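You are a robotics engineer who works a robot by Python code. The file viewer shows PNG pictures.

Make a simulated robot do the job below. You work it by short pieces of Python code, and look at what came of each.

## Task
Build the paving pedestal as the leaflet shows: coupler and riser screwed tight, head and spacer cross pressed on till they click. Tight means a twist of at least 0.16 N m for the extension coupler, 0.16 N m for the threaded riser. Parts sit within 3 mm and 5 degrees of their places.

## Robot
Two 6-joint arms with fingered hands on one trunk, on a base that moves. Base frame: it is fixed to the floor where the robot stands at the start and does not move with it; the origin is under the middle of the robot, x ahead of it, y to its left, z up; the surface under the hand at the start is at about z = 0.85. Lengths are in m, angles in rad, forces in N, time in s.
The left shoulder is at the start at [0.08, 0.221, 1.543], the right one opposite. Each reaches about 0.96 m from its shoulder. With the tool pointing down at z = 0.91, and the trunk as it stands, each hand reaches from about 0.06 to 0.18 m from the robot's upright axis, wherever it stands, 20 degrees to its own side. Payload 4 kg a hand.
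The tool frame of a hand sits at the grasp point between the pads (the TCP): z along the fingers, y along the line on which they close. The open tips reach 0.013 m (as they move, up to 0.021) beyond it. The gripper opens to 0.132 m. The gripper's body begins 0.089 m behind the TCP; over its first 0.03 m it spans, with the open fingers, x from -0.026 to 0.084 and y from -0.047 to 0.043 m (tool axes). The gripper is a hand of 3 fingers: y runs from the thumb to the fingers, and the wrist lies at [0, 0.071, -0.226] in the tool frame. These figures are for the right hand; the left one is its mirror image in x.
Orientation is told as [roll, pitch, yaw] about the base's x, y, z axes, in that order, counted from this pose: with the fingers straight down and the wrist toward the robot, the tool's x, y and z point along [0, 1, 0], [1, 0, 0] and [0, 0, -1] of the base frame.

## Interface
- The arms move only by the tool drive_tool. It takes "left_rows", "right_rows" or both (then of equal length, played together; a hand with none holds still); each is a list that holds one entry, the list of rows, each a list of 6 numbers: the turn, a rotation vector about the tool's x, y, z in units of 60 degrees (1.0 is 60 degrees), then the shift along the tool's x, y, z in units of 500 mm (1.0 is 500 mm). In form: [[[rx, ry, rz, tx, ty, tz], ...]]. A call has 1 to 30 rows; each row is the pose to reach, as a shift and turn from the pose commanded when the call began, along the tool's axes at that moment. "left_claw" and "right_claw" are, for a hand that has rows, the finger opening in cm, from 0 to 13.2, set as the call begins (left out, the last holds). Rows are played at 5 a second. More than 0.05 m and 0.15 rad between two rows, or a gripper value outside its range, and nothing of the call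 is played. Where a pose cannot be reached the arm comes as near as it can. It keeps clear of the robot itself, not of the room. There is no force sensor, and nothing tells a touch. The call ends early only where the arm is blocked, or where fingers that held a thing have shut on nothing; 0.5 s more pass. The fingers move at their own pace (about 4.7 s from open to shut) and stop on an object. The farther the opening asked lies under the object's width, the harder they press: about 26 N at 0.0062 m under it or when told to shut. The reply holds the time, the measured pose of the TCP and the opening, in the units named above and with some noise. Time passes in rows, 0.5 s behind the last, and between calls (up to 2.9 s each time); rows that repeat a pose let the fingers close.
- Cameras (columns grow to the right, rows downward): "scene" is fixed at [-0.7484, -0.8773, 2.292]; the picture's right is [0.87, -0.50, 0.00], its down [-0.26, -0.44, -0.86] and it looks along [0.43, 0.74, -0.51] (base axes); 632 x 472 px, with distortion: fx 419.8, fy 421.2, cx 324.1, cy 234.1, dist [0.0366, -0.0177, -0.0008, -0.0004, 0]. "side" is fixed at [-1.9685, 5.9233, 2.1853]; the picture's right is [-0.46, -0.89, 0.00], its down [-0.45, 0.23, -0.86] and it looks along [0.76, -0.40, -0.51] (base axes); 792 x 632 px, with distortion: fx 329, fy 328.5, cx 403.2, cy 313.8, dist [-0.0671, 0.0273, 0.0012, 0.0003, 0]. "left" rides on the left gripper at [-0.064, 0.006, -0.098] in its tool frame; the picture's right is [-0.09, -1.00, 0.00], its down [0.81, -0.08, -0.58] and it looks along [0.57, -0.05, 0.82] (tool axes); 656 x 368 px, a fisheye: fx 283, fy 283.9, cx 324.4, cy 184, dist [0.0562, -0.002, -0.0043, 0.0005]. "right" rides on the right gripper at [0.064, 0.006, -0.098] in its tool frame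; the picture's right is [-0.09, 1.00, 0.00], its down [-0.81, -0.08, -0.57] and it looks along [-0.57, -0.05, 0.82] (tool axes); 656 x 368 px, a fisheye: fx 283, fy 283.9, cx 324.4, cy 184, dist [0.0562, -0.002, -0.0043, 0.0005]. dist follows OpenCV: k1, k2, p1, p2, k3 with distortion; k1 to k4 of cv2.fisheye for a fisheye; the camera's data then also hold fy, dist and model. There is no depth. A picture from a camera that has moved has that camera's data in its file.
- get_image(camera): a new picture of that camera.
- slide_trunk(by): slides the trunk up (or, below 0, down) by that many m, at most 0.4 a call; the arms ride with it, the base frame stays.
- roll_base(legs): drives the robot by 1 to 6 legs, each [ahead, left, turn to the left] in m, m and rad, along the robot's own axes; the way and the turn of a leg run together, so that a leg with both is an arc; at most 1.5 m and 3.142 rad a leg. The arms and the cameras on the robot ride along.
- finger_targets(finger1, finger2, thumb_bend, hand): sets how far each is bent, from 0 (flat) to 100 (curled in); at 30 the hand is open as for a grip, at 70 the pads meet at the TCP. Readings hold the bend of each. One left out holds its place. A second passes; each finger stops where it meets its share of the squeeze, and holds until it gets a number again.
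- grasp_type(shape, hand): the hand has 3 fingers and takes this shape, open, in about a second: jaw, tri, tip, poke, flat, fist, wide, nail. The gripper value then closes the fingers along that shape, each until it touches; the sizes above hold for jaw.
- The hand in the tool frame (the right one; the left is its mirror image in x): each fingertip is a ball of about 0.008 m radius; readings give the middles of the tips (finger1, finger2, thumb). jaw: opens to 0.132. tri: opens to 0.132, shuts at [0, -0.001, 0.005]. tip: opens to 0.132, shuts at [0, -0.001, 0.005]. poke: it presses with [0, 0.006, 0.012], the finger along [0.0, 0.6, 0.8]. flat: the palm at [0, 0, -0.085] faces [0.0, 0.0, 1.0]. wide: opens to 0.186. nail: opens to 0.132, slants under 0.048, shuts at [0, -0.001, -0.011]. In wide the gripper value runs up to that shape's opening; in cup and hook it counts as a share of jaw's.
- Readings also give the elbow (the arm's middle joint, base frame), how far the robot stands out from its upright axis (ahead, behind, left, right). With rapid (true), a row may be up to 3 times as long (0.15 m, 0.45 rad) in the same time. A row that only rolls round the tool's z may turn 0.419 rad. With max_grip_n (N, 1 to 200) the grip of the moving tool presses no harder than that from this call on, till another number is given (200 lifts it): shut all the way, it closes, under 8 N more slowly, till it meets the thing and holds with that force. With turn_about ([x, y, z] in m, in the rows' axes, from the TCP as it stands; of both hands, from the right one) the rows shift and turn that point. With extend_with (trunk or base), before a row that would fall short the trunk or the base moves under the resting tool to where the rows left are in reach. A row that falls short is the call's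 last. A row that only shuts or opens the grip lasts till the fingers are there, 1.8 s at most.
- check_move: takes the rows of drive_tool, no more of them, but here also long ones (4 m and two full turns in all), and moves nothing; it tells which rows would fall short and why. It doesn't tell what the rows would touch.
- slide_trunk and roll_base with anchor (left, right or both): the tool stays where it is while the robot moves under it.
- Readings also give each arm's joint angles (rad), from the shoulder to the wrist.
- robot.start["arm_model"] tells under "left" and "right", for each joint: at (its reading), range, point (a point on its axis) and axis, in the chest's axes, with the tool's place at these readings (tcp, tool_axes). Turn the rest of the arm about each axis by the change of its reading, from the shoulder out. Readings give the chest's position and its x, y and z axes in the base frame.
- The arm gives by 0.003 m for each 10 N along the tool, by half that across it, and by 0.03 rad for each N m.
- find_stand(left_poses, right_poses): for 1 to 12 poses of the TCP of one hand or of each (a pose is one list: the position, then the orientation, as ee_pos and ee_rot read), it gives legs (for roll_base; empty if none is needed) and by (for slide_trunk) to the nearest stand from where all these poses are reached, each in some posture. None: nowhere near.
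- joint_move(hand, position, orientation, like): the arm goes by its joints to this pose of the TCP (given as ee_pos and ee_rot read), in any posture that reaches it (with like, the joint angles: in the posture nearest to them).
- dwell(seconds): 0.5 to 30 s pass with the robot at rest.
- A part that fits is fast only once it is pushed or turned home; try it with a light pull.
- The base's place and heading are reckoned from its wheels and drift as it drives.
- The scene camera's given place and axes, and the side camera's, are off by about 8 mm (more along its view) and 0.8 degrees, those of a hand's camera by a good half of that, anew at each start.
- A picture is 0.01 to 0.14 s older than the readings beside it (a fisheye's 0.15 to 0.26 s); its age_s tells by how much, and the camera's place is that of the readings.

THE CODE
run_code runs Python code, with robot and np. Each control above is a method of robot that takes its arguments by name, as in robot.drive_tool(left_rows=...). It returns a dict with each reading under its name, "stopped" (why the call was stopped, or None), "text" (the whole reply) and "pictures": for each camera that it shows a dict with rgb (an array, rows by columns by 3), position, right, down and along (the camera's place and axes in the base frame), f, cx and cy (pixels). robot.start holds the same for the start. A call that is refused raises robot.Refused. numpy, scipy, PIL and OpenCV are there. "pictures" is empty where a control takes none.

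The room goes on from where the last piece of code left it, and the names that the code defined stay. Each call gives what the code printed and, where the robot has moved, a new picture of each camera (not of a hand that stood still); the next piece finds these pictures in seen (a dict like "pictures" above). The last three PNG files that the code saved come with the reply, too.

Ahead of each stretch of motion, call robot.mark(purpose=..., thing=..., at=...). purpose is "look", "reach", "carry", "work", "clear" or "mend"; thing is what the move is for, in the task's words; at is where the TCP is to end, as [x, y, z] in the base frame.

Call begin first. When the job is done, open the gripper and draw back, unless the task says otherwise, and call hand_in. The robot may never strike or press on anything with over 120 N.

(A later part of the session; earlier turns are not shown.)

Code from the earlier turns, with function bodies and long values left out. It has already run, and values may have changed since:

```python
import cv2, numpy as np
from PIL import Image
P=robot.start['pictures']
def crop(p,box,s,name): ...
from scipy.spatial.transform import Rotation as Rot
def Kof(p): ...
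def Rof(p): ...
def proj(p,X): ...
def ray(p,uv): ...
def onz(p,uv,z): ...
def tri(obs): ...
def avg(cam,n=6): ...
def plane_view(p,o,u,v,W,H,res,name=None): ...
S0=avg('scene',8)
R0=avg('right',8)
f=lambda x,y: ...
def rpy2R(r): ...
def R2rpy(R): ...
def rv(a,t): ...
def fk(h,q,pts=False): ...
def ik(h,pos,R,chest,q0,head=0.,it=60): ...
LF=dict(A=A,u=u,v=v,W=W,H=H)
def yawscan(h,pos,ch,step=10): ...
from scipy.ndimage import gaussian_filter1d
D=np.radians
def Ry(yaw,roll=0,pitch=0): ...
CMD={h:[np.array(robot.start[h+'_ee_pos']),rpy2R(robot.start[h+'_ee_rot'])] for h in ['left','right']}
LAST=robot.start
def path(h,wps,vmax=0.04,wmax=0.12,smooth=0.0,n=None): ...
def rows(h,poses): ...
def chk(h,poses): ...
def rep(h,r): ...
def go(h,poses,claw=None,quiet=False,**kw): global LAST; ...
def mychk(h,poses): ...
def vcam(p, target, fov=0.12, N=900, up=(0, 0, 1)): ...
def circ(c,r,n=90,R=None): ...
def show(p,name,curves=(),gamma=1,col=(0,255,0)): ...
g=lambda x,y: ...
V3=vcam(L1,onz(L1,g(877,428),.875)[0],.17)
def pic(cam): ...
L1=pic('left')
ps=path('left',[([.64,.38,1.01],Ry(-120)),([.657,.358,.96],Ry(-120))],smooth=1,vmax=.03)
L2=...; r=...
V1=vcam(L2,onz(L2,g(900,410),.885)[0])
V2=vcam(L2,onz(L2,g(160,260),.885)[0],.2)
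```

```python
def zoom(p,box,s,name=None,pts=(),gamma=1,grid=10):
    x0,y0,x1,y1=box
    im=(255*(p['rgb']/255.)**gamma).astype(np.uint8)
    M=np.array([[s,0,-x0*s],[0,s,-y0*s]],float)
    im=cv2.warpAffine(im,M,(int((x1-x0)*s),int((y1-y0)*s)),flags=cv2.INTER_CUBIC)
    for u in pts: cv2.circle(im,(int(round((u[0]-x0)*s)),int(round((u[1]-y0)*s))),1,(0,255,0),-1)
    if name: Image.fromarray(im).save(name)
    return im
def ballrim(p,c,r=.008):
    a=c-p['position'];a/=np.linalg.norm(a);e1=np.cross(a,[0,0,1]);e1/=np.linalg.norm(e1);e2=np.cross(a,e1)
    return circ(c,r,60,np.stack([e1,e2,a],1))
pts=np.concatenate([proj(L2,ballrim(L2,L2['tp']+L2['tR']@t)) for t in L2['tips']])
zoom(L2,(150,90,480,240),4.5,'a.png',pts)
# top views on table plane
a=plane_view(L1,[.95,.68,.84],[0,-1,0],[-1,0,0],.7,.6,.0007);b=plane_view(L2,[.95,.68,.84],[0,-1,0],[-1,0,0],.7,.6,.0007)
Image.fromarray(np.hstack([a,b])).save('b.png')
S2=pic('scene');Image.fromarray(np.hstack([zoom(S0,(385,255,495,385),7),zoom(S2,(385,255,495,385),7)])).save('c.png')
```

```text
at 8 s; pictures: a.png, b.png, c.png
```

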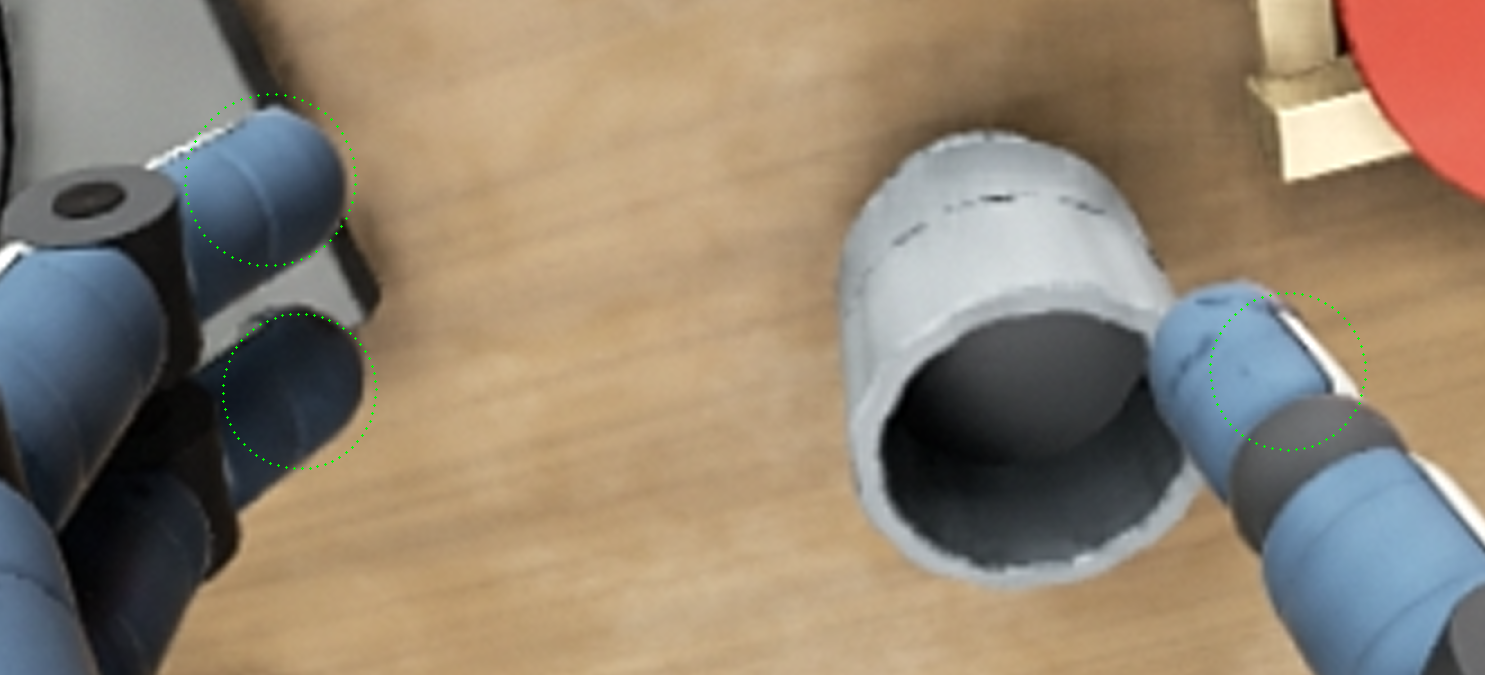

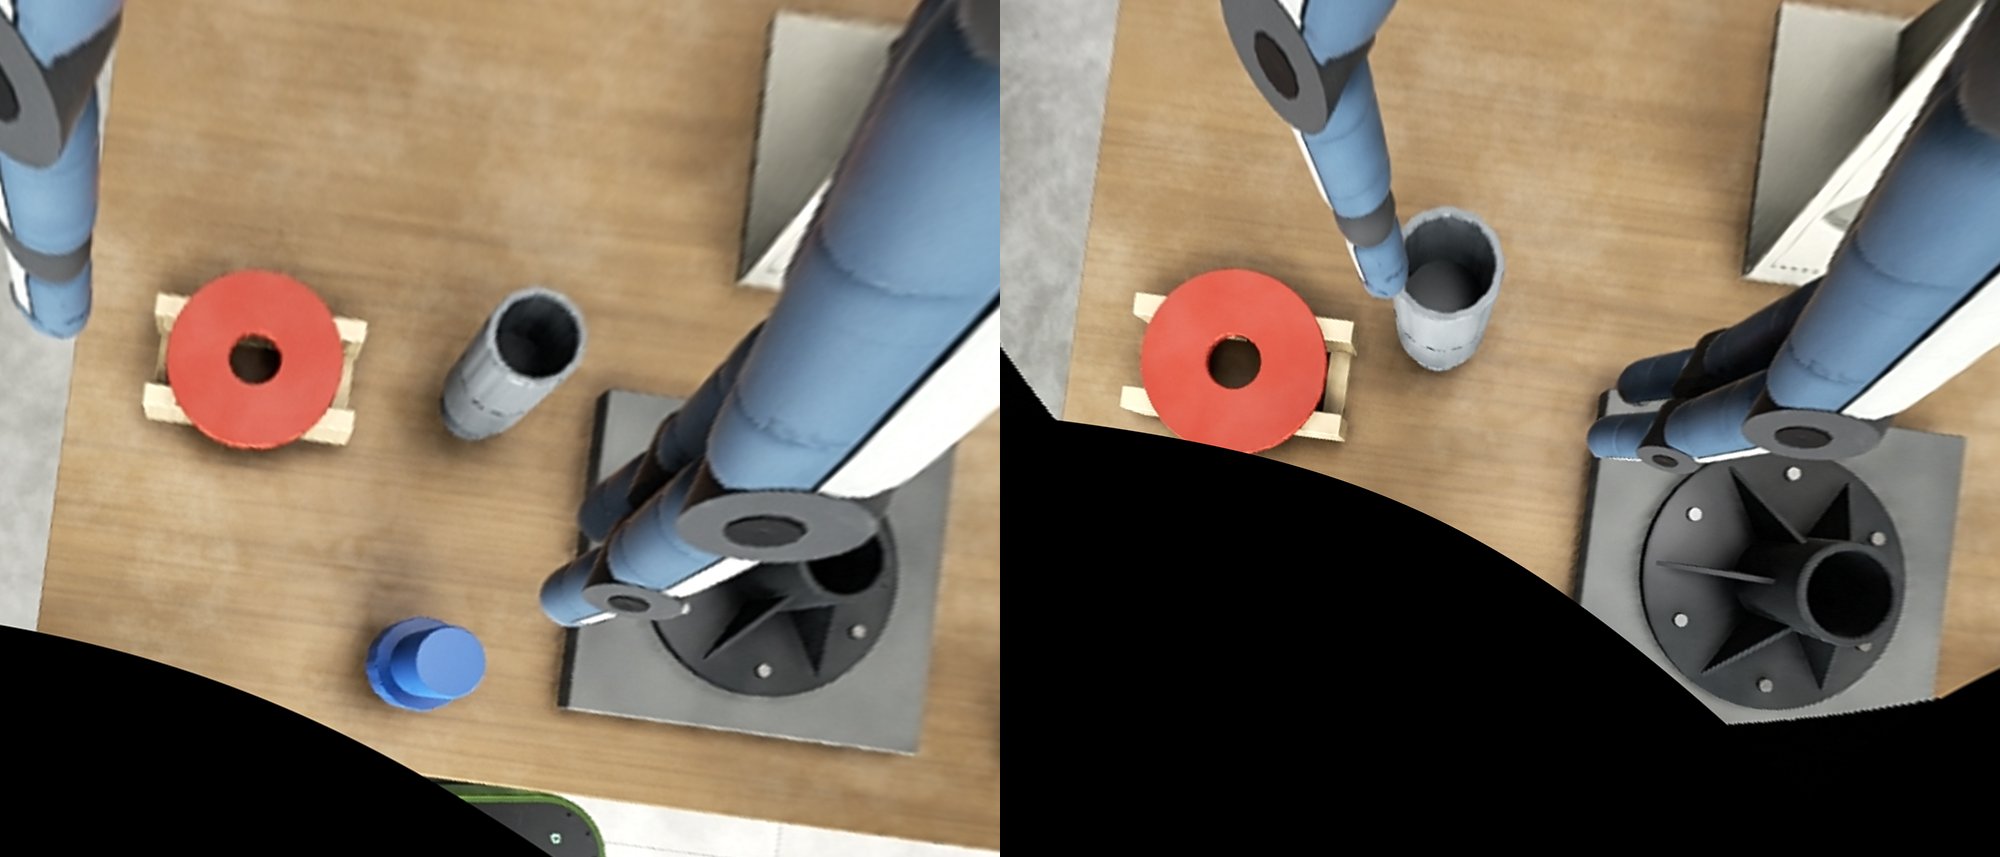

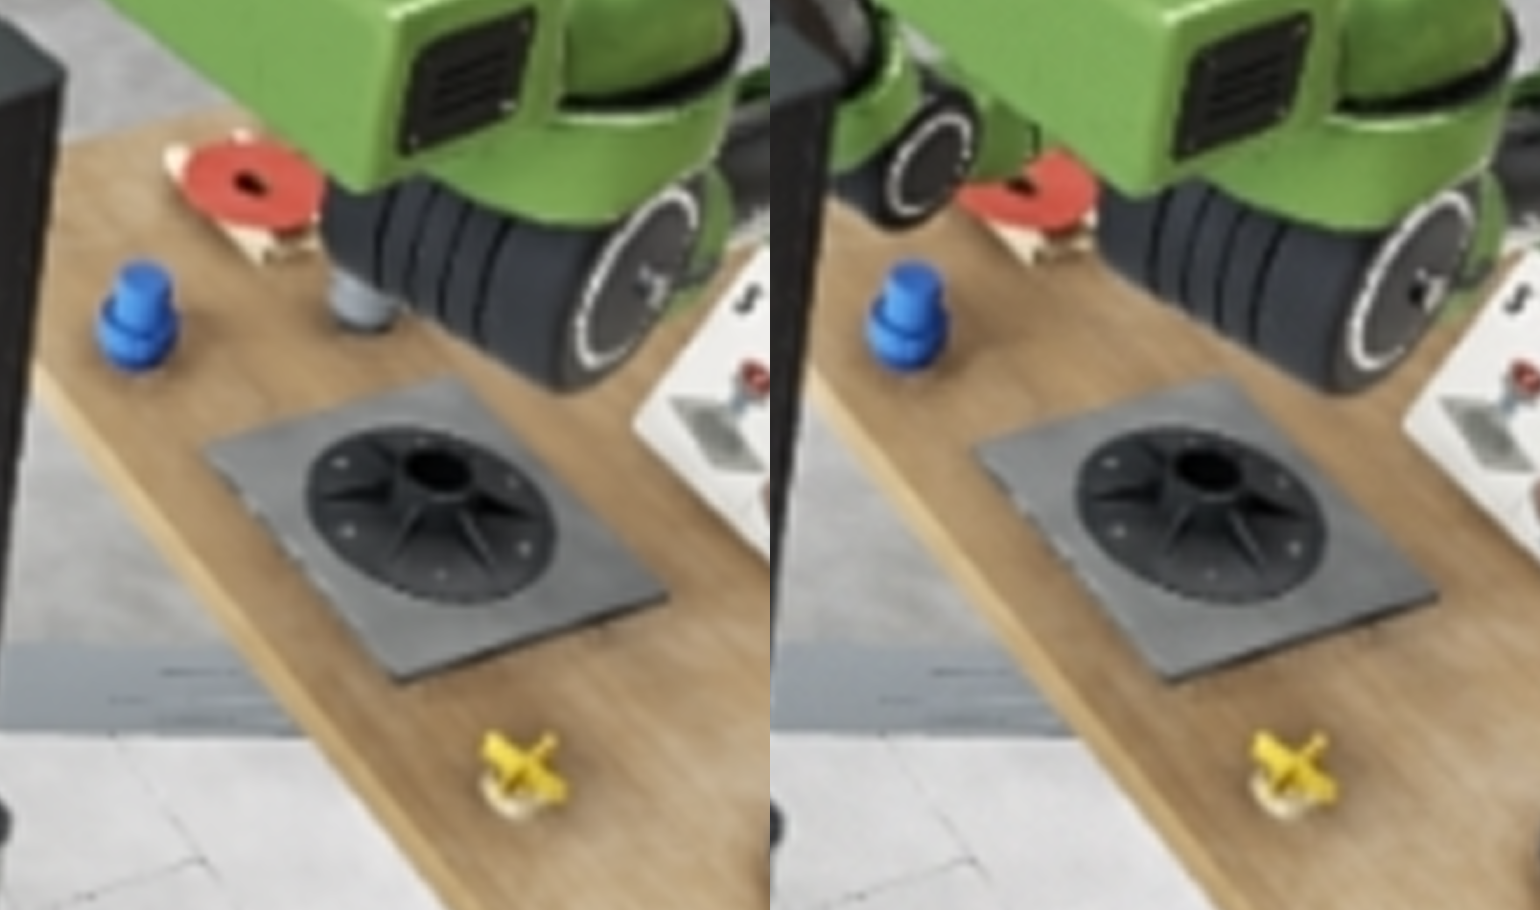

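```python
print(r['pictures']['left']['position'],L2['position'])
_p=r['pictures']['left'];_R=rpy2R(r['left_ee_rot']);print(_R.T@(_p['position']-r['left_ee_pos']),_R.T@Rof(_p))
MT={}
for h in ['left','right']:
    _p=P[h];_R=rpy2R(robot.start[h+'_ee_rot']);MT[h]=(_R.T@(_p['position']-robot.start[h+'_ee_pos']),_R.T@Rof(_p));print(MT[h])
def blob(p,u,rad=5):
    G=p['rgb'].astype(float).mean(2);u=np.array(u,float)
    for k in range(3):
        x0,y0=int(round(u[0])),int(round(u[1]));yy,xx=np.mgrid[y0-rad-1:y0+rad+2,x0-rad-1:x0+rad+2]
        m=np.hypot(xx-u[0],yy-u[1])<=rad;W=G[yy,xx];lo=np.percentile(W[m],35);w=np.clip(W-(lo+.3*(W[m].max()-lo)),0,None)*m
        u=np.array([(w*xx).sum(),(w*yy).sum()])/w.sum()
    return u
def tablematch(pa,pb,z,box,res=.001,half=22,srch=12,step=30,thr=.75):
    x0,x1,y0,y1=box;o=[x1,y1,z];ims=[];ms=[]
    for p in (pa,pb):
        im=plane_view(p,o,[0,-1,0],[-1,0,0],y1-y0,x1-x0,res).astype(np.float32)
        hsv=cv2.cvtColor(im/255,cv2.COLOR_RGB2HSV);m=(hsv[...,0]>22)&(hsv[...,0]<45)&(hsv[...,1]>.2)&(hsv[...,1]<.6)&(hsv[...,2]>.45)&(hsv[...,2]<.88)
        G=np.log(im.mean(2)+5);G=cv2.GaussianBlur(G,(0,0),1.0)-cv2.GaussianBlur(G*m,(0,0),6)/(cv2.GaussianBlur(m.astype(np.float32),(0,0),6)+1e-6)
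        ims.append(G);ms.append(cv2.erode(m.astype(np.uint8),np.ones((7,7))))
    out=[];H,W=ims[0].shape;b=half+srch
    for i in range(b,H-b,step):
        for j in range(b,W-b,step):
            if ms[0][i-half:i+half+1,j-half:j+half+1].min()==0 or ms[1][i-half:i+half+1,j-half:j+half+1].min()==0: continue
            c=cv2.matchTemplate((ims[1]*ms[1])[i-b:i+b+1,j-b:j+b+1],ims[0][i-half:i+half+1,j-half:j+half+1],cv2.TM_CCOEFF_NORMED)
            a,bb=np.unravel_index(c.argmax(),c.shape)
            if c.max()<thr or min(a,bb)==0 or max(a,bb)>=2*srch: continue
            da=.5*(c[a-1,bb]-c[a+1,bb])/(c[a-1,bb]-2*c[a,bb]+c[a+1,bb]);db=.5*(c[a,bb-1]-c[a,bb+1])/(c[a,bb-1]-2*c[a,bb]+c[a,bb+1])
            Xa=np.array([x1-i*res,y1-j*res,z]);Xb=Xa-np.array([(a+da-srch)*res,(bb+db-srch)*res,0])
            out.append((proj(pa,Xa)[0],proj(pb,Xb)[0],Xa,Xb,c.max()))
    return out
for z in [.84,.83]:
  M12=tablematch(L1,L2,z,(.5,1.0,.1,.68),thr=.6)
  for m in M12: print(m[2],((m[3]-m[2])*1000).round(1),round(float(m[4]),2),tri([(L1,m[0]),(L2,m[1])])[0][2].round(4))
zoom(L1,(0,60,240,320),5,'a.png',gamma=.7);zoom(L2,(0,0,280,330),4,'b.png',gamma=.7);
```

```text
Traceback (most recent call last):
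  File "code13", line 2, in <module>
    print(r['pictures']['left']['position'],L2['position'])
          ~~~~~~~~~~~~~^^^^^^^^
KeyError: 'left'
at 8 s; pictures: none, as the robot has not moved
```

```python
print(r['pictures'].keys(),seen['left']['position'],L2['position'])
MT={}
for h in ['left','right']:
    _p=P[h];_R=rpy2R(robot.start[h+'_ee_rot']);MT[h]=(_R.T@(_p['position']-robot.start[h+'_ee_pos']),_R.T@Rof(_p));print(MT[h])
def blob(p,u,rad=5):
    G=p['rgb'].astype(float).mean(2);u=np.array(u,float)
    for k in range(3):
        x0,y0=int(round(u[0])),int(round(u[1]));yy,xx=np.mgrid[y0-rad-1:y0+rad+2,x0-rad-1:x0+rad+2]
        m=np.hypot(xx-u[0],yy-u[1])<=rad;W=G[yy,xx];lo=np.percentile(W[m],35);w=np.clip(W-(lo+.3*(W[m].max()-lo)),0,None)*m
        u=np.array([(w*xx).sum(),(w*yy).sum()])/w.sum()
    return u
def tablematch(pa,pb,z,box,res=.001,half=22,srch=12,step=30,thr=.75):
    x0,x1,y0,y1=box;o=[x1,y1,z];ims=[];ms=[]
    for p in (pa,pb):
        im=plane_view(p,o,[0,-1,0],[-1,0,0],y1-y0,x1-x0,res).astype(np.float32)
        hsv=cv2.cvtColor(im/255,cv2.COLOR_RGB2HSV);m=(hsv[...,0]>22)&(hsv[...,0]<45)&(hsv[...,1]>.2)&(hsv[...,1]<.6)&(hsv[...,2]>.45)&(hsv[...,2]<.88)
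        G=np.log(im.mean(2)+5);G=cv2.GaussianBlur(G,(0,0),1.0)-cv2.GaussianBlur(G*m,(0,0),6)/(cv2.GaussianBlur(m.astype(np.float32),(0,0),6)+1e-6)
        ims.append(G);ms.append(cv2.erode(m.astype(np.uint8),np.ones((7,7))))
    out=[];H,W=ims[0].shape;b=half+srch
    for i in range(b,H-b,step):
        for j in range(b,W-b,step):
            if ms[0][i-half:i+half+1,j-half:j+half+1].min()==0 or ms[1][i-half:i+half+1,j-half:j+half+1].min()==0: continue
            c=cv2.matchTemplate((ims[1]*ms[1])[i-b:i+b+1,j-b:j+b+1],ims[0][i-half:i+half+1,j-half:j+half+1],cv2.TM_CCOEFF_NORMED)
            a,bb=np.unravel_index(c.argmax(),c.shape)
            if c.max()<thr or min(a,bb)==0 or max(a,bb)>=2*srch: continue
            da=.5*(c[a-1,bb]-c[a+1,bb])/(c[a-1,bb]-2*c[a,bb]+c[a+1,bb]);db=.5*(c[a,bb-1]-c[a,bb+1])/(c[a,bb-1]-2*c[a,bb]+c[a,bb+1])
            Xa=np.array([x1-i*res,y1-j*res,z]);Xb=Xa-np.array([(a+da-srch)*res,(bb+db-srch)*res,0])
            out.append((proj(pa,Xa)[0],proj(pb,Xb)[0],Xa,Xb,c.max()))
    return out
for z in [.84,.83]:
  M12=tablematch(L1,L2,z,(.5,1.0,.1,.68),thr=.6)
  for m in M12: print(m[2],((m[3]-m[2])*1000).round(1),round(float(m[4]),2),tri([(L1,m[0]),(L2,m[1])])[0][2].round(4))
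zoom(L1,(0,60,240,320),5,'a.png',gamma=.7);zoom(L2,(0,0,280,330),4,'b.png',gamma=.7);
```

```text
dict_keys([]) [0.5973 0.3834 1.0586] [0.5974 0.3834 1.0586]
(array([-0.0641,  0.0065, -0.0996]), array([[-0.0942,  0.8123,  0.5756],
       [-0.9955, -0.0776, -0.0535],
       [ 0.0012, -0.5781,  0.816 ]]))
(array([ 0.0649,  0.0039, -0.1   ]), array([[-0.0922, -0.8144, -0.5729],
       [ 0.9957, -0.0772, -0.0505],
       [-0.0031, -0.5751,  0.818 ]]))
[0.966 0.346 0.84 ] [ 6.9 -2.1  0. ] 0.79 0.8399
[0.966 0.316 0.84 ] [ 7.  -1.6  0. ] 0.81 0.8423
[0.966 0.286 0.84 ] [ 7.2 -3.2  0. ] 0.82 0.8398
[0.966 0.256 0.84 ] [ 7.  -3.9  0. ] 0.88 0.839
[0.966 0.226 0.84 ] [ 7. -4.  0.] 0.89 0.8408
[0.966 0.196 0.84 ] [ 7.  -4.2  0. ] 0.92 0.8426
[0.936 0.556 0.84 ] [6.7 0.8 0. ] 0.85 0.8398
[0.936 0.346 0.84 ] [ 6.7 -1.8  0. ] 0.84 0.8401
[0.936 0.316 0.84 ] [ 6.4 -2.4  0. ] 0.84 0.8395
[0.936 0.286 0.84 ] [ 6.6 -2.7  0. ] 0.82 0.8403
[0.936 0.256 0.84 ] [ 6.6 -3.5  0. ] 0.87 0.8396
[0.936 0.226 0.84 ] [ 6.6 -4.2  0. ] 0.85 0.8387
[0.936 0.196 0.84 ] [ 6.6 -4.4  0. ] 0.87 0.8407
[0.906 0.556 0.84 ] [6.6 0.7 0. ] 0.83 0.8394
[0.906 0.376 0.84 ] [ 6.1 -1.4  0. ] 0.88 0.8394
[0.906 0.346 0.84 ] [ 6.3 -1.8  0. ] 0.88 0.8396
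[0.906 0.316 0.84 ] [ 6.2 -2.8  0. ] 0.88 0.8379
[0.906 0.286 0.84 ] [ 5.9 -3.1  0. ] 0.89 0.8378
[0.906 0.256 0.84 ] [ 6.1 -3.1  0. ] 0.9 0.8394
[0.906 0.226 0.84 ] [ 6.1 -3.9  0. ] 0.85 0.838
[0.906 0.196 0.84 ] [ 6.  -3.8  0. ] 0.84 0.8408
[0.876 0.556 0.84 ] [5.7 1.  0. ] 0.89 0.8399
[0.876 0.376 0.84 ] [ 5.9 -1.4  0. ] 0.9 0.8389
[0.876 0.346 0.84 ] [ 5.9 -1.8  0. ] 0.89 0.8389
[0.876 0.316 0.84 ] [ 5.7 -2.3  0. ] 0.88 0.8382
[0.876 0.286 0.84 ] [ 5.5 -2.8  0. ] 0.88 0.8372
[0.876 0.256 0.84 ] [ 5.6 -3.   0. ] 0.87 0.8377
[0.876 0.226 0.84 ] [ 5.5 -3.5  0. ] 0.91 0.837
[0.876 0.196 0.84 ] [ 5.3 -4.2  0. ] 0.9 0.8342
[0.846 0.556 0.84 ] [5.4 0.9 0. ] 0.89 0.8395
[0.846 0.526 0.84 ] [5.6 0.9 0. ] 0.89 0.8401
[0.846 0.376 0.84 ] [ 5.4 -1.6  0. ] 0.85 0.8379
[0.846 0.346 0.84 ] [ 5.4 -2.   0. ] 0.86 0.8373
[0.846 0.316 0.84 ] [ 5.4 -2.3  0. ] 0.87 0.837
[0.846 0.286 0.84 ] [ 5.3 -3.   0. ] 0.87 0.8351
[0.846 0.256 0.84 ] [ 5.1 -3.   0. ] 0.84 0.8352
[0.846 0.226 0.84 ] [ 5.1 -3.   0. ] 0.86 0.8358
[0.846 0.196 0.84 ] [ 5.2 -4.   0. ] 0.8 0.83
[0.816 0.556 0.84 ] [5.  1.2 0. ] 0.9 0.8399
[0.816 0.526 0.84 ] [4.9 0.6 0. ] 0.86 0.8394
[0.816 0.496 0.84 ] [4.9 0.2 0. ] 0.82 0.8391
[0.816 0.286 0.84 ] [ 4.8 -2.9  0. ] 0.87 0.8333
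[0.816 0.256 0.84 ] [ 4.6 -2.8  0. ] 0.86 0.8329
[0.816 0.226 0.84 ] [ 4.9 -3.4  0. ] 0.83 0.8288
[0.816 0.196 0.84 ] [ 4.9 -3.6  0. ] 0.79 0.8236
[0.786 0.586 0.84 ] [4.4 1.7 0. ] 0.89 0.8402
[0.786 0.286 0.84 ] [ 4.4 -2.4  0. ] 0.9 0.8328
[0.786 0.256 0.84 ] [ 4.4 -3.   0. ] 0.92 0.8287
[0.786 0.226 0.84 ] [ 4.3 -4.3  0. ] 0.89 0.8175
[0.786 0.196 0.84 ] [ 4.4 -3.7  0. ] 0.82 0.8133
[0.756 0.226 0.84 ] [ 4.  -3.2  0. ] 0.92 0.8207
[0.756 0.196 0.84 ] [ 4.3 -3.8  0. ] 0.92 0.8114
[0.606 0.316 0.84 ] [ 2.  -1.7  0. ] 0.88 0.8346
[0.966 0.346 0.83 ] [8.3 1.9 0. ] 0.83 0.8398
[0.966 0.316 0.83 ] [8.2 1.8 0. ] 0.84 0.8416
[0.966 0.286 0.83 ] [8.3 1.2 0. ] 0.76 0.8426
[0.966 0.256 0.83 ] [ 8.6 -1.3  0. ] 0.81 0.8388
[0.966 0.226 0.83 ] [ 8.4 -2.1  0. ] 0.86 0.8392
[0.966 0.196 0.83 ] [ 8.1 -2.5  0. ] 0.86 0.8409
[0.966 0.166 0.83 ] [ 8.7 -3.2  0. ] 0.89 0.8445
[0.936 0.376 0.83 ] [7.9 2.9 0. ] 0.86 0.8398
[0.936 0.346 0.83 ] [7.7 2.1 0. ] 0.84 0.84
[0.936 0.316 0.83 ] [7.4 0.6 0. ] 0.84 0.838
[0.936 0.286 0.83 ] [ 7.3 -0.2  0. ] 0.84 0.8378
[0.936 0.256 0.83 ] [ 7.5 -0.8  0. ] 0.84 0.8391
[0.936 0.226 0.83 ] [ 7.6 -2.   0. ] 0.83 0.8381
[0.936 0.196 0.83 ] [ 7.6 -2.6  0. ] 0.83 0.8395
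[0.936 0.166 0.83 ] [ 7.2 -3.7  0. ] 0.76 0.8388
[0.906 0.556 0.83 ] [6.5 7.7 0. ] 0.81 0.8398
[0.906 0.376 0.83 ] [6.8 2.9 0. ] 0.9 0.8393
[0.906 0.346 0.83 ] [6.8 2.3 0. ] 0.88 0.8397
[0.906 0.316 0.83 ] [6.8 0.9 0. ] 0.89 0.8382
[0.906 0.286 0.83 ] [6.5 0.2 0. ] 0.89 0.8381
[0.906 0.256 0.83 ] [ 6.5 -0.6  0. ] 0.89 0.838
[0.906 0.226 0.83 ] [ 6.5 -1.3  0. ] 0.88 0.8385
[0.906 0.196 0.83 ] [ 6.2 -2.2  0. ] 0.89 0.8374
[0.876 0.556 0.83 ] [5.9 7.7 0. ] 0.89 0.8396
[0.876 0.376 0.83 ] [6.1 2.9 0. ] 0.9 0.8389
[0.876 0.346 0.83 ] [5.9 1.9 0. ] 0.84 0.8381
[0.876 0.316 0.83 ] [5.9 1.2 0. ] 0.87 0.838
[0.876 0.286 0.83 ] [5.6 0.3 0. ] 0.89 0.837
[0.876 0.256 0.83 ] [ 5.7 -0.7  0. ] 0.85 0.8358
[0.876 0.226 0.83 ] [ 5.8 -0.9  0. ] 0.88 0.8379
[0.876 0.196 0.83 ] [ 5.6 -2.   0. ] 0.89 0.8354
[0.846 0.556 0.83 ] [5.2 7.9 0. ] 0.89 0.8398
[0.846 0.526 0.83 ] [5.4 6.9 0. ] 0.85 0.8393
[0.846 0.376 0.83 ] [5.4 3.2 0. ] 0.84 0.8388
[0.846 0.346 0.83 ] [5.1 1.7 0. ] 0.85 0.8366
[0.846 0.316 0.83 ] [5.2 1.3 0. ] 0.87 0.837
[0.846 0.286 0.83 ] [5.1 0.1 0. ] 0.88 0.8349
[0.846 0.256 0.83 ] [ 4.9 -0.2  0. ] 0.85 0.8352
[0.846 0.226 0.83 ] [ 4.9 -1.1  0. ] 0.8 0.8335
[0.846 0.196 0.83 ] [ 5.1 -2.1  0. ] 0.76 0.8295
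[0.816 0.586 0.83 ] [4.2 9.1 0. ] 0.87 0.8404
[0.816 0.556 0.83 ] [4.3 7.9 0. ] 0.87 0.8396
[0.816 0.526 0.83 ] [4.2 7.  0. ] 0.82 0.8393
[0.816 0.496 0.83 ] [4.  6.1 0. ] 0.81 0.839
[0.816 0.286 0.83 ] [4.2 0.1 0. ] 0.86 0.8329
[0.816 0.256 0.83 ] [ 3.9 -0.3  0. ] 0.88 0.8319
[0.816 0.226 0.83 ] [ 3.7 -0.7  0. ] 0.83 0.8301
[0.816 0.196 0.83 ] [ 4.  -1.9  0. ] 0.77 0.8219
[0.786 0.586 0.83 ] [3.1 8.9 0. ] 0.89 0.8402
[0.786 0.286 0.83 ] [3.3 0.6 0. ] 0.87 0.8326
[0.786 0.256 0.83 ] [ 3.4 -0.3  0. ] 0.9 0.829
[0.786 0.226 0.83 ] [ 3.6 -0.2  0. ] 0.9 0.8287
[0.786 0.196 0.83 ] [ 3.3 -2.1  0. ] 0.9 0.8148
[0.756 0.226 0.83 ] [ 2.2 -0.4  0. ] 0.93 0.8253
[0.756 0.196 0.83 ] [ 2.1 -1.4  0. ] 0.9 0.8192
[0.606 0.316 0.83 ] [-1.6  1.9  0. ] 0.84 0.8349
at 8 s; pictures: a.png, b.png
```

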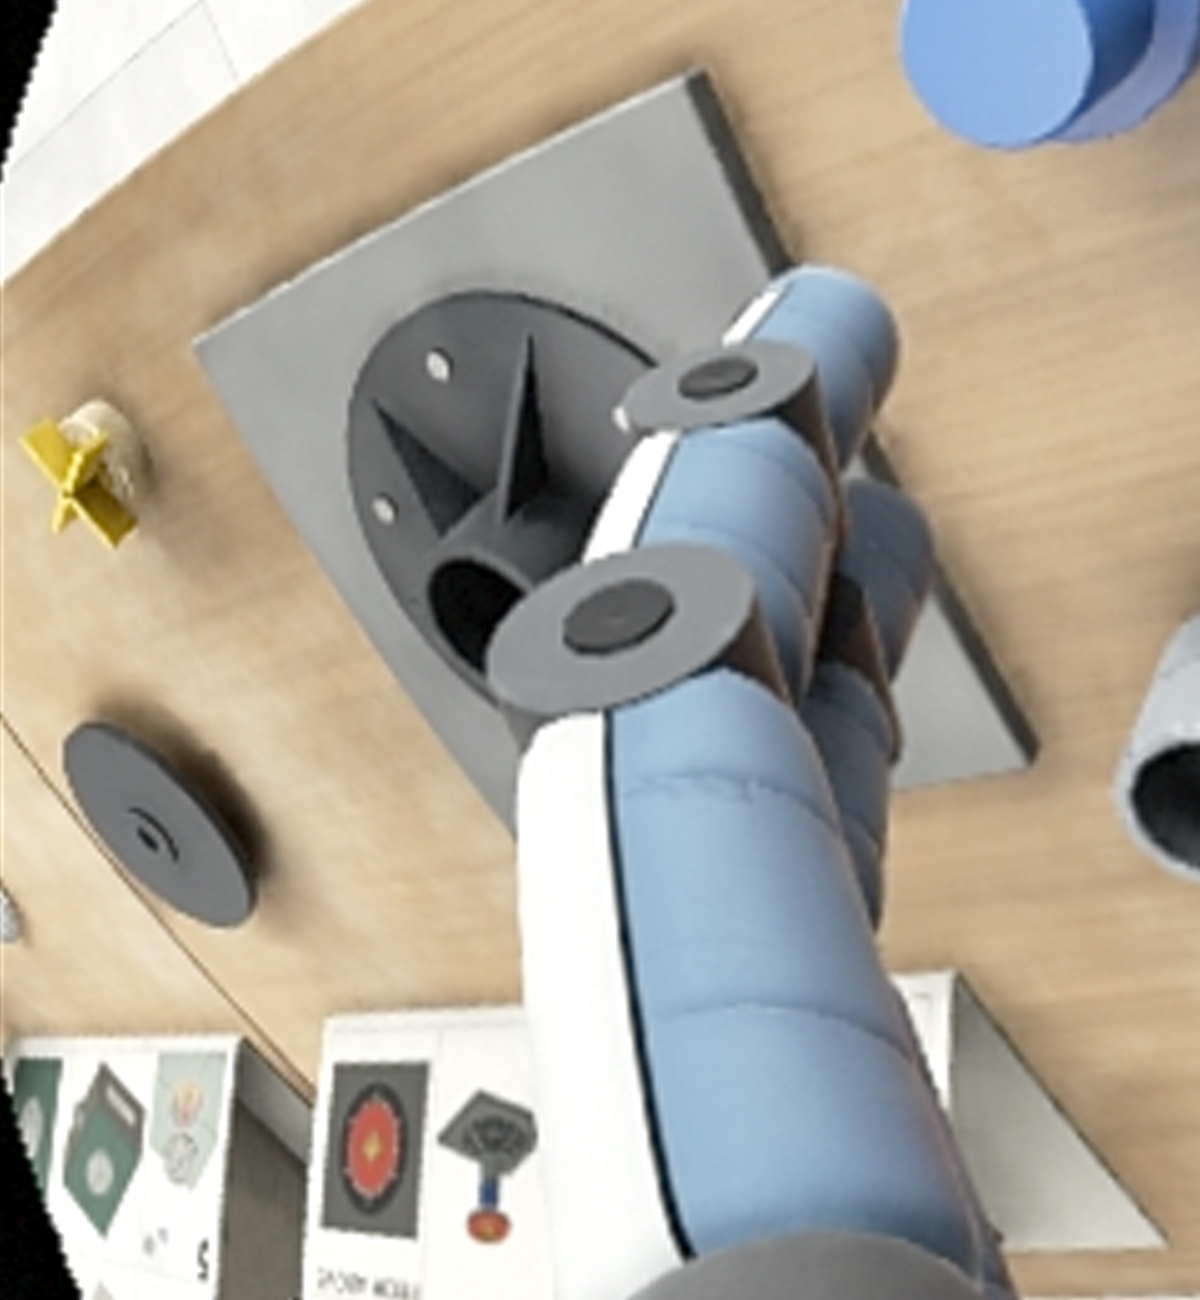

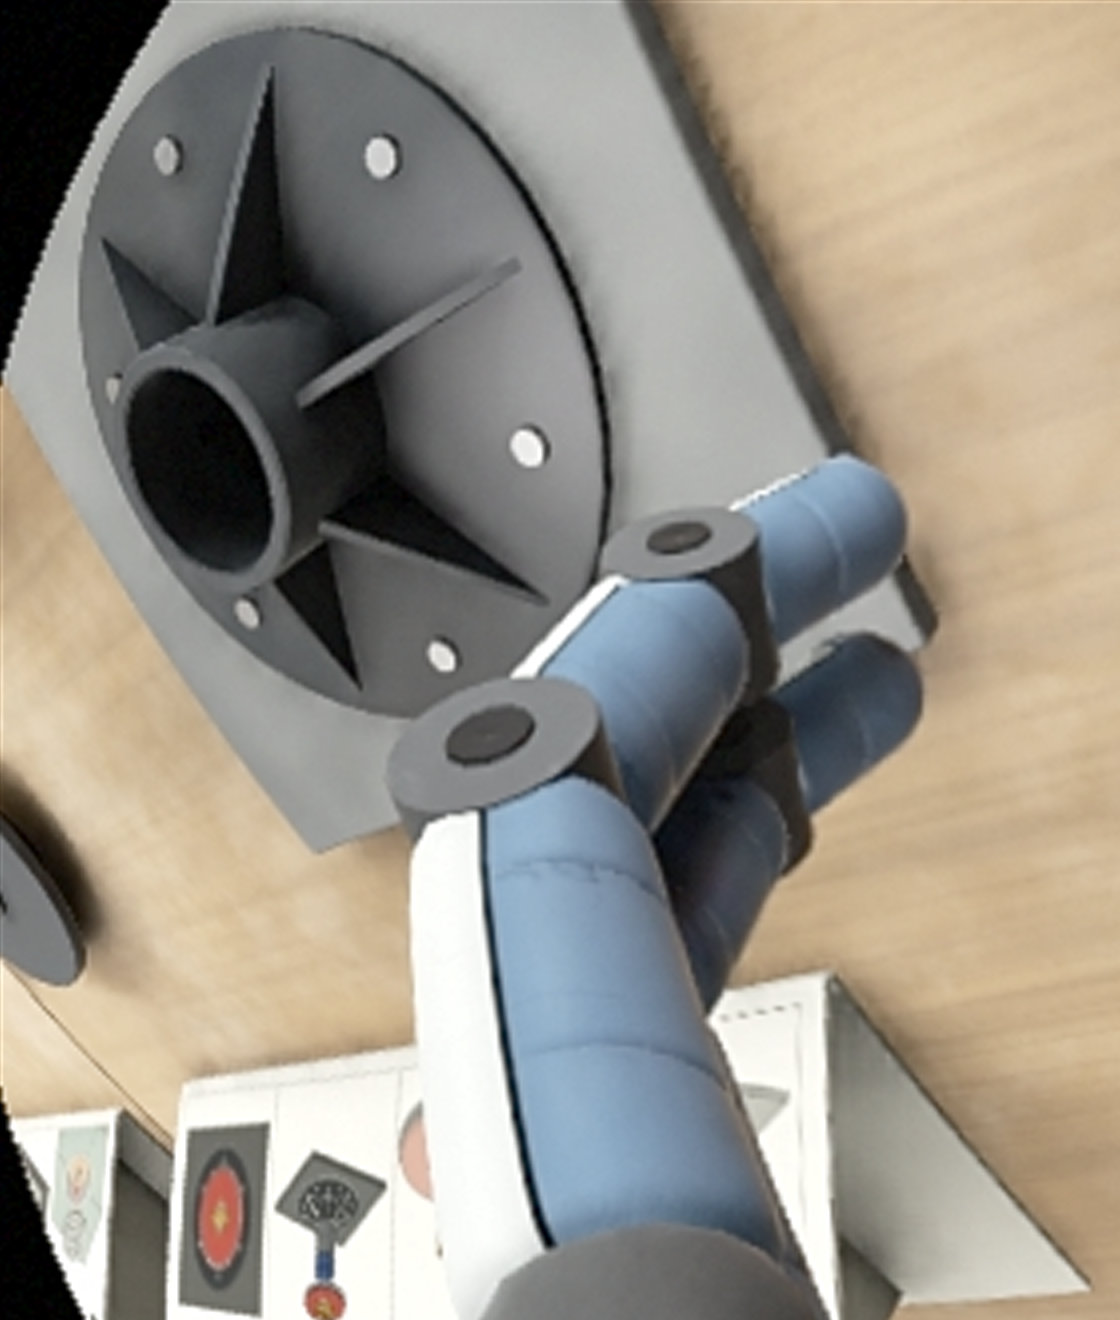

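```python
def mount(h):
    s=-1 if h=='left' else 1
    t=np.array([s*.064,.006,-.0985]);e=-np.array([t[0],t[1],0]);e/=np.linalg.norm(e);al=e*.5763+np.array([0,0,.8172]);al/=np.linalg.norm(al)
    dn=e*.8172-np.array([0,0,.5763]);dn/=np.linalg.norm(dn);return t,np.stack([np.cross(dn,al),dn,al],1)
PIC={};PAR={};PRI={};OBS=[]
def par(n,v,s=None):
    PAR[n]=np.atleast_1d(np.array(v,float))
    if s is not None: PRI[n]=(PAR[n].copy(),np.broadcast_to(np.array(s,float),PAR[n].shape))
for h in ['left','right']: par('m_'+h,np.zeros(6),[.003]*3+[D(.35)]*3)
par('m_scene',np.zeros(6),[.012]*3+[D(.7)]*3)
def addpic(n,p,cam):
    p=dict(p);p['cam']=cam
    if cam!='scene':
        t,R=mount(cam);Rt=Rof(p)@R.T;pt=p['position']-Rt@t
        if 'tp' in p:
            pt=(pt+p['tp'])/2;Rt=Rot.from_matrix([Rt,p['tR']]).mean().as_matrix()
        p['T']=(pt,Rt);par('p_'+n,np.zeros(6),[.0007]*3+[D(.1)]*3)
    PIC[n]=p
def rvm(v):
    return rv(v,np.linalg.norm(v)) if np.linalg.norm(v)>1e-9 else np.eye(3)+np.array([[0,-v[2],v[1]],[v[2],0,-v[0]],[-v[1],v[0],0]])
def tool(n):
    p=PIC[n];d=PAR['p_'+n];return p['T'][0]+d[:3],rvm(d[3:])@p['T'][1]
def cam(n):
    p=dict(PIC[n]);m=PAR['m_'+p['cam']]
    if p['cam']=='scene': pos=p['position']+m[:3];R=rvm(m[3:])@Rof(p)
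    else:
        t,Rm=mount(p['cam']);pt,Rt=tool(n);pos=pt+Rt@(t+m[:3]);R=Rt@rvm(m[3:])@Rm
    p['position']=pos;p['right'],p['down'],p['along']=R.T;return p
def obs(n,deps,fn,uv,sig=.5,nrm=None,tag=''):
    OBS.append(dict(pics=[n],deps=deps,tag=tag or deps[0],f=lambda C:(((proj(C[n],fn())-uv)/sig).ravel() if nrm is None else ((proj(C[n],fn())-uv)*nrm).sum(1)/sig)))
def obstable(a,b,M,sig=.6):
    if not M: return
    ua=np.array([m[0] for m in M]);ub=np.array([m[1] for m in M])
    OBS.append(dict(pics=[a,b],deps=['zt'],tag='table',f=lambda C:((proj(C[b],onz(C[a],ua,PAR['zt'][0]))-ub)/sig).ravel()))
def solve(free=None,it=8,verbose=True,showp=None):
    names=[n for n in PAR if free is None or n in free];off={};k=0
    for n in names: off[n]=k;k+=len(PAR[n])
    def alld(o): return set(o['deps'])|{'p_'+n for n in o['pics']}|{'m_'+PIC[n]['cam'] for n in o['pics']}
    O=[o for o in OBS if alld(o)&set(names)]
    for _ in range(it):
        C={n:cam(n) for n in PIC};r0=[o['f'](C) for o in O];st=np.r_[0,np.cumsum([len(x) for x in r0])];J=np.zeros((st[-1],k))
        for n in names:
            idx=[i for i,o in enumerate(O) if n in alld(o)]
            for j in range(len(PAR[n])):
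                PAR[n][j]+=1e-6;C2=dict(C)
                for q in PIC:
                    if n=='p_'+q or n=='m_'+PIC[q]['cam']: C2[q]=cam(q)
                for i in idx: J[st[i]:st[i+1],off[n]+j]=(O[i]['f'](C2)-r0[i])/1e-6
                PAR[n][j]-=1e-6
        r_=np.concatenate(r0);w=1/(1+(r_/2.5)**2);Hh=J.T@(J*w[:,None])+np.eye(k)*1e-1;gq=J.T@(w*r_)
        for n in names:
            if n in PRI:
                sl=np.arange(off[n],off[n]+len(PAR[n]));Hh[sl,sl]+=1/PRI[n][1]**2;gq[sl]+=(PAR[n]-PRI[n][0])/PRI[n][1]**2
        d=-np.linalg.solve(Hh,gq)
        for n in names: PAR[n]+=d[off[n]:off[n]+len(PAR[n])]
        if np.abs(d).max()<2e-5:break
    sd=np.sqrt(np.diag(np.linalg.inv(Hh)))
    if verbose:
        for n in names:
            if showp is None or n in showp: print(n,PAR[n],'+-',(sd[off[n]:off[n]+len(PAR[n])]*1000).round(1))
        print('rms',[(o['tag'],'/'.join(o['pics']),round(float(np.sqrt(np.mean(x**2))),1)) for o,x in zip(O,r0) if np.sqrt(np.mean(x**2))>1.3])
from scipy.ndimage import map_coordinates
def edges(n,deps,cf,angs,srch=3,chan=None,sign=0,sig=.6,tag='',thr=6):
    # cf(t)-> 3D points; finds the strongest edge along the normal (outward = +)
    p=cam(n);t=D(np.array(angs,float));u=proj(p,cf(t));tg=proj(p,cf(t+1e-3))-u;tg/=np.linalg.norm(tg,axis=1)[:,None];nr=np.c_[tg[:,1],-tg[:,0]]
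    c0=proj(p,cf(np.linspace(0,2*np.pi,12,endpoint=False))).mean(0);nr*=np.sign(((u-c0)*nr).sum(1))[:,None]
    s=np.arange(-srch-1,srch+1.01,.2);Q=u[:,None]+s[None,:,None]*nr[:,None];I=p['rgb'].astype(float)
    pr=np.stack([map_coordinates(I[...,c],[Q[...,1],Q[...,0]],order=1) for c in range(3)],-1);gr=gaussian_filter1d(pr,3,axis=1,order=1)*5
    if chan is None: G=np.linalg.norm(gr,axis=2)
    else: G=gr@np.array(chan,float);G=np.abs(G) if sign==0 else G*sign
    k=G[:,5:-5].argmax(1)+5;ok=(k>5)&(k<len(s)-6)&(G[np.arange(len(t)),k]>thr)&(u[:,0]>4)&(u[:,1]>4)&(u[:,0]<I.shape[1]-5)&(u[:,1]<I.shape[0]-5)
    e=(u+s[k][:,None]*nr)[ok];tt=t[ok]
    OBS[:]=[o for o in OBS if not(o['tag']==tag and o['pics']==[n])]
    if ok.sum(): obs(n,deps,lambda:cf(tt),e,sig,nr[ok],tag)
    return e
def hc(x,y,z,r,t): return np.c_[x+r*np.cos(t),y+r*np.sin(t),z+0*t]
R0['tp']=np.array(robot.start['right_ee_pos']);R0['tR']=rpy2R(robot.start['right_ee_rot'])
addpic('S0',S0,'scene');addpic('R0',R0,'right');addpic('L1',L1,'left');addpic('L2',L2,'left')
par('zt',.845,.008);obstable('L1','L2',tablematch(L1,L2,.84,(.5,1.0,.1,.68),thr=.8))
par('base',[.555,.165]);par('bolt',[.86,.07,D(-8)]);par('slab',[.855,.115,.12,D(-8)])
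bolt=lambda k:hc(*PAR['base'],PAR['bolt'][0],PAR['bolt'][1],PAR['bolt'][2]+D(60)*np.atleast_1d(k))
def slab(sx,sy):
    z,a,b,t=PAR['slab'];return np.r_[PAR['base'],z]+rv([0,0,1],t)@[sx*a,sy*b,0]
for n,k,u in [('L2',0,(441/4,656/4)),('L2',1,(527/4,448/4)),('L2',2,(381/4,158/4)),('L2',3,(167/4,157/4)),('L2',5,(247/4,614/4)),('L1',3,(437/5,60+367/5)),('L1',4,(384/5,60+511/5))]:
    obs(n,['bolt','base'],lambda k=k:bolt(k),blob(PIC[n],u,6 if n=='L2' else 4),.3)
sz=lambda x,y:np.array([385+x/7,255+y/7])
for k,u in [(0,(513,483)),(1,(422,441)),(2,(340,463)),(3,(348,531)),(4,(441,574)),(5,(525,548))]:
    obs('S0',['bolt','base'],lambda k=k:bolt(k),sz(*u),.4)
for n,s_,u in [('L1',(-1,1),(688/5,60+73/5)),('L1',(-1,-1),(193/5,60+346/5)),('L1',(1,1),(1030/5,60+766/5)),('L2',(1,1),(924/4,648/4)),('L2',(1,-1),(317/4,854/4)),('S0',(-1,1),sz(203,446)),('S0',(1,1),sz(455,374)),('S0',(1,-1),sz(671,594)),('S0',(-1,-1),sz(397,680))]:
    obs(n,['slab','base'],lambda s_=s_:slab(*s_),np.array(u),.6)
par('head',[.55,-.2,.87]);par('cross',[.425,-.045,.88]);par('riser',[.485,.405,.92]);par('shim',[.68,.5,.865]);par('lfr',[.69,-.26,.85]);par('lfl',[.745,.15,.85])
for nm,n,u in [('head','L1',(147/5,60+840/5)),('head','R0',(70+843/5-.4,30+745/5-.4)),('head','S0',f(655,693)),('cross','L1',(68/5,60+492/5)),('cross','R0',(70+217/5-.4,30+242/5-.4)),('riser','L1',g(478,167)),('riser','S0',sz(143,277)),('shim','L1',g(877,428)),('shim','L2',g(1233,172)),('shim','S0',sz(251,183)),('lfr','L1',(326/5,60+1020/5)),('lfr','L2',(183/4,1083/4)),('lfr','R0',(300+131/3-.33,574/3-.33)),('lfl','L1',(955/5,60+973/5)),('lfl','L2',(829/4,974/4))]:
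    obs(n,[nm],lambda nm=nm:PAR[nm],np.array(u),1.2 if nm in('shim','lfr','lfl','riser') else .6)
solve()
```

```text
m_left [-0.0017  0.0024 -0.0019 -0.0002  0.0033  0.0023] +- [2.6 2.7 2.5 2.3 2.5 3.8]
m_right [ 0.0007  0.0027  0.0018 -0.0045  0.0021 -0.0015] +- [2.6 2.6 2.7 5.4 5.5 5.5]
m_scene [ 0.0053 -0.0002  0.0001 -0.0009 -0.01    0.0035] +- [10.1  9.9 10.4  5.3  5.6  5. ]
p_R0 [ 0.0001  0.     -0.0001  0.0001 -0.0003  0.0001] +- [0.7 0.7 0.7 1.7 1.7 1.7]
p_L1 [ 0.0004  0.0003  0.0004 -0.0002 -0.0011 -0.0007] +- [0.6 0.6 0.6 1.3 1.3 1.3]
p_L2 [-0.0006 -0.0003 -0.0003  0.0002  0.0008  0.0006] +- [0.6 0.6 0.6 1.3 1.3 1.3]
zt [0.8438] +- [2.9]
base [0.5462 0.1568] +- [2.5 2.7]
bolt [ 0.8625  0.0678 -0.1345] +- [2.8 0.3 4.6]
slab [ 0.8536  0.1091  0.1183 -0.137 ] +- [2.9 0.6 0.7 4.7]
head [ 0.5567 -0.2059  0.8707] +- [2.9 3.3 3.2]
cross [ 0.4285 -0.0446  0.8729] +- [2.8 3.1 2.9]
riser [0.4834 0.3994 0.9179] +- [2.8 4.1 6.6]
shim [0.6832 0.5001 0.864 ] +- [3.3 3.1 3.8]
lfr [ 0.6923 -0.2567  0.8465] +- [3.2 5.6 4.7]
lfl [0.7508 0.1609 0.8452] +- [18.5 25.3 23.9]
rms [('slab', 'L1', 1.4)]
at 8 s; pictures: none, as the robot has not moved
```

```python
V1a=vcam(L1,onz(L1,g(598,498),.885)[0]);V1b=vcam(L2,onz(L2,g(900,410),.885)[0]);V2b=vcam(L2,onz(L2,g(160,260),.885)[0],.2)
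def v2u(V,p,pts): return proj(p,p['position']+ray(V,pts))
def obscirc(n,deps,cf,uv,sig=.7,tag=''):
    # hand-picked rim points; cf()-> (x,y,z,r)
    def F(C):
        x,y,z,r_=cf();X=onz(C[n],uv,z);t=np.arctan2(X[:,1]-y,X[:,0]-x);u=proj(C[n],hc(x,y,z,r_,t));tg=proj(C[n],hc(x,y,z,r_,t+1e-3))-u;tg/=np.linalg.norm(tg,axis=1)[:,None]
        return ((u-uv)*np.c_[tg[:,1],-tg[:,0]]).sum(1)/sig
    OBS.append(dict(pics=[n],deps=deps,tag=tag,f=F))
par('c1',[.66,.35]);par('c2',[.70,.375]);par('cd',[.065,.026,.0215,.02],[.02,.01,.01,.001]) # height, r out, r in, r spigot
par('sock',[.9,.025,.0205])
for n,V,p_,c,o_,i_,b_ in [('L1',V1a,L1,'c1',[(450,158),(300,207),(238,300),(600,207),(665,305)],[(450,180),(273,300),(628,300),(450,428),(320,385),(580,385)],[(455,742),(380,728),(530,727)]),
    ('L2',V1b,L2,'c2',[(445,172),(310,213),(600,220),(677,340),(450,535)],[(445,200),(640,345),(450,503),(320,460),(580,460),(320,240),(580,238)],[(445,738),(380,726),(510,728)])]:
    obscirc(n,[c,'cd','zt'],lambda c=c:(*PAR[c],PAR['zt'][0]+PAR['cd'][0],PAR['cd'][1]),v2u(V,p_,o_),tag='cout')
    obscirc(n,[c,'cd','zt'],lambda c=c:(*PAR[c],PAR['zt'][0]+PAR['cd'][0],PAR['cd'][2]),v2u(V,p_,i_),tag='cin')
    obscirc(n,[c,'cd','zt'],lambda c=c:(*PAR[c],PAR['zt'][0],PAR['cd'][3]),v2u(V,p_,b_),tag='cbot')
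obscirc('L2',['base','sock'],lambda:(*PAR['base'],PAR['sock'][0],PAR['sock'][2]),v2u(V2b,L2,[(452,318),(350,375),(552,375),(452,432),(380,413),(524,413),(385,333),(520,333)]),tag='sin')
obscirc('L2',['base','sock'],lambda:(*PAR['base'],PAR['sock'][0],PAR['sock'][1]),v2u(V2b,L2,[(329,378),(574,378),(452,448)]),tag='sout')
solve(showp=['m_left','zt','base','c1','c2','cd','sock'])
zt=PAR['zt'][0];H_,ro,ri,rs=PAR['cd'];c=PAR['c2']
V=vcam(cam('L2'),[*c,zt+.035]);show(V,'a.png',[circ([*c,zt+H_],ro),circ([*c,zt+H_],ri),circ([*c,zt],rs),circ([*c,zt+.014],.025),circ([*c,zt+.035],.025)])
V=vcam(cam('L2'),[*PAR['base'],.89],.12);show(V,'b.png',[circ([*PAR['base'],PAR['sock'][0]],r_) for r_ in PAR['sock'][1:]],gamma=.45);
A=LF['A'];u=LF['u'];v=LF['v'];W=LF['W'];H=LF['H']
plane_view(R0,A+u*(W-.125)+v*(H-.015),-u,-v,.19,.13,0.00012,'c.png');
```

```text
m_left [-0.0017  0.0025 -0.0019  0.      0.0035  0.0024] +- [2.6 2.7 2.5 2.3 2.4 3.8]
zt [0.844] +- [2.9]
base [0.5462 0.1569] +- [2.5 2.7]
c1 [0.6614 0.3483] +- [2.8 2.9]
c2 [0.7066 0.3706] +- [2.9 2.7]
cd [0.0689 0.0268 0.0225 0.0207] +- [1.4 0.3 0.3 0.9]
sock [0.8956 0.0279 0.0226] +- [2.8 0.4 0.3]
rms [('slab', 'L1', 1.4)]
at 8 s; pictures: a.png, b.png, c.png
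```

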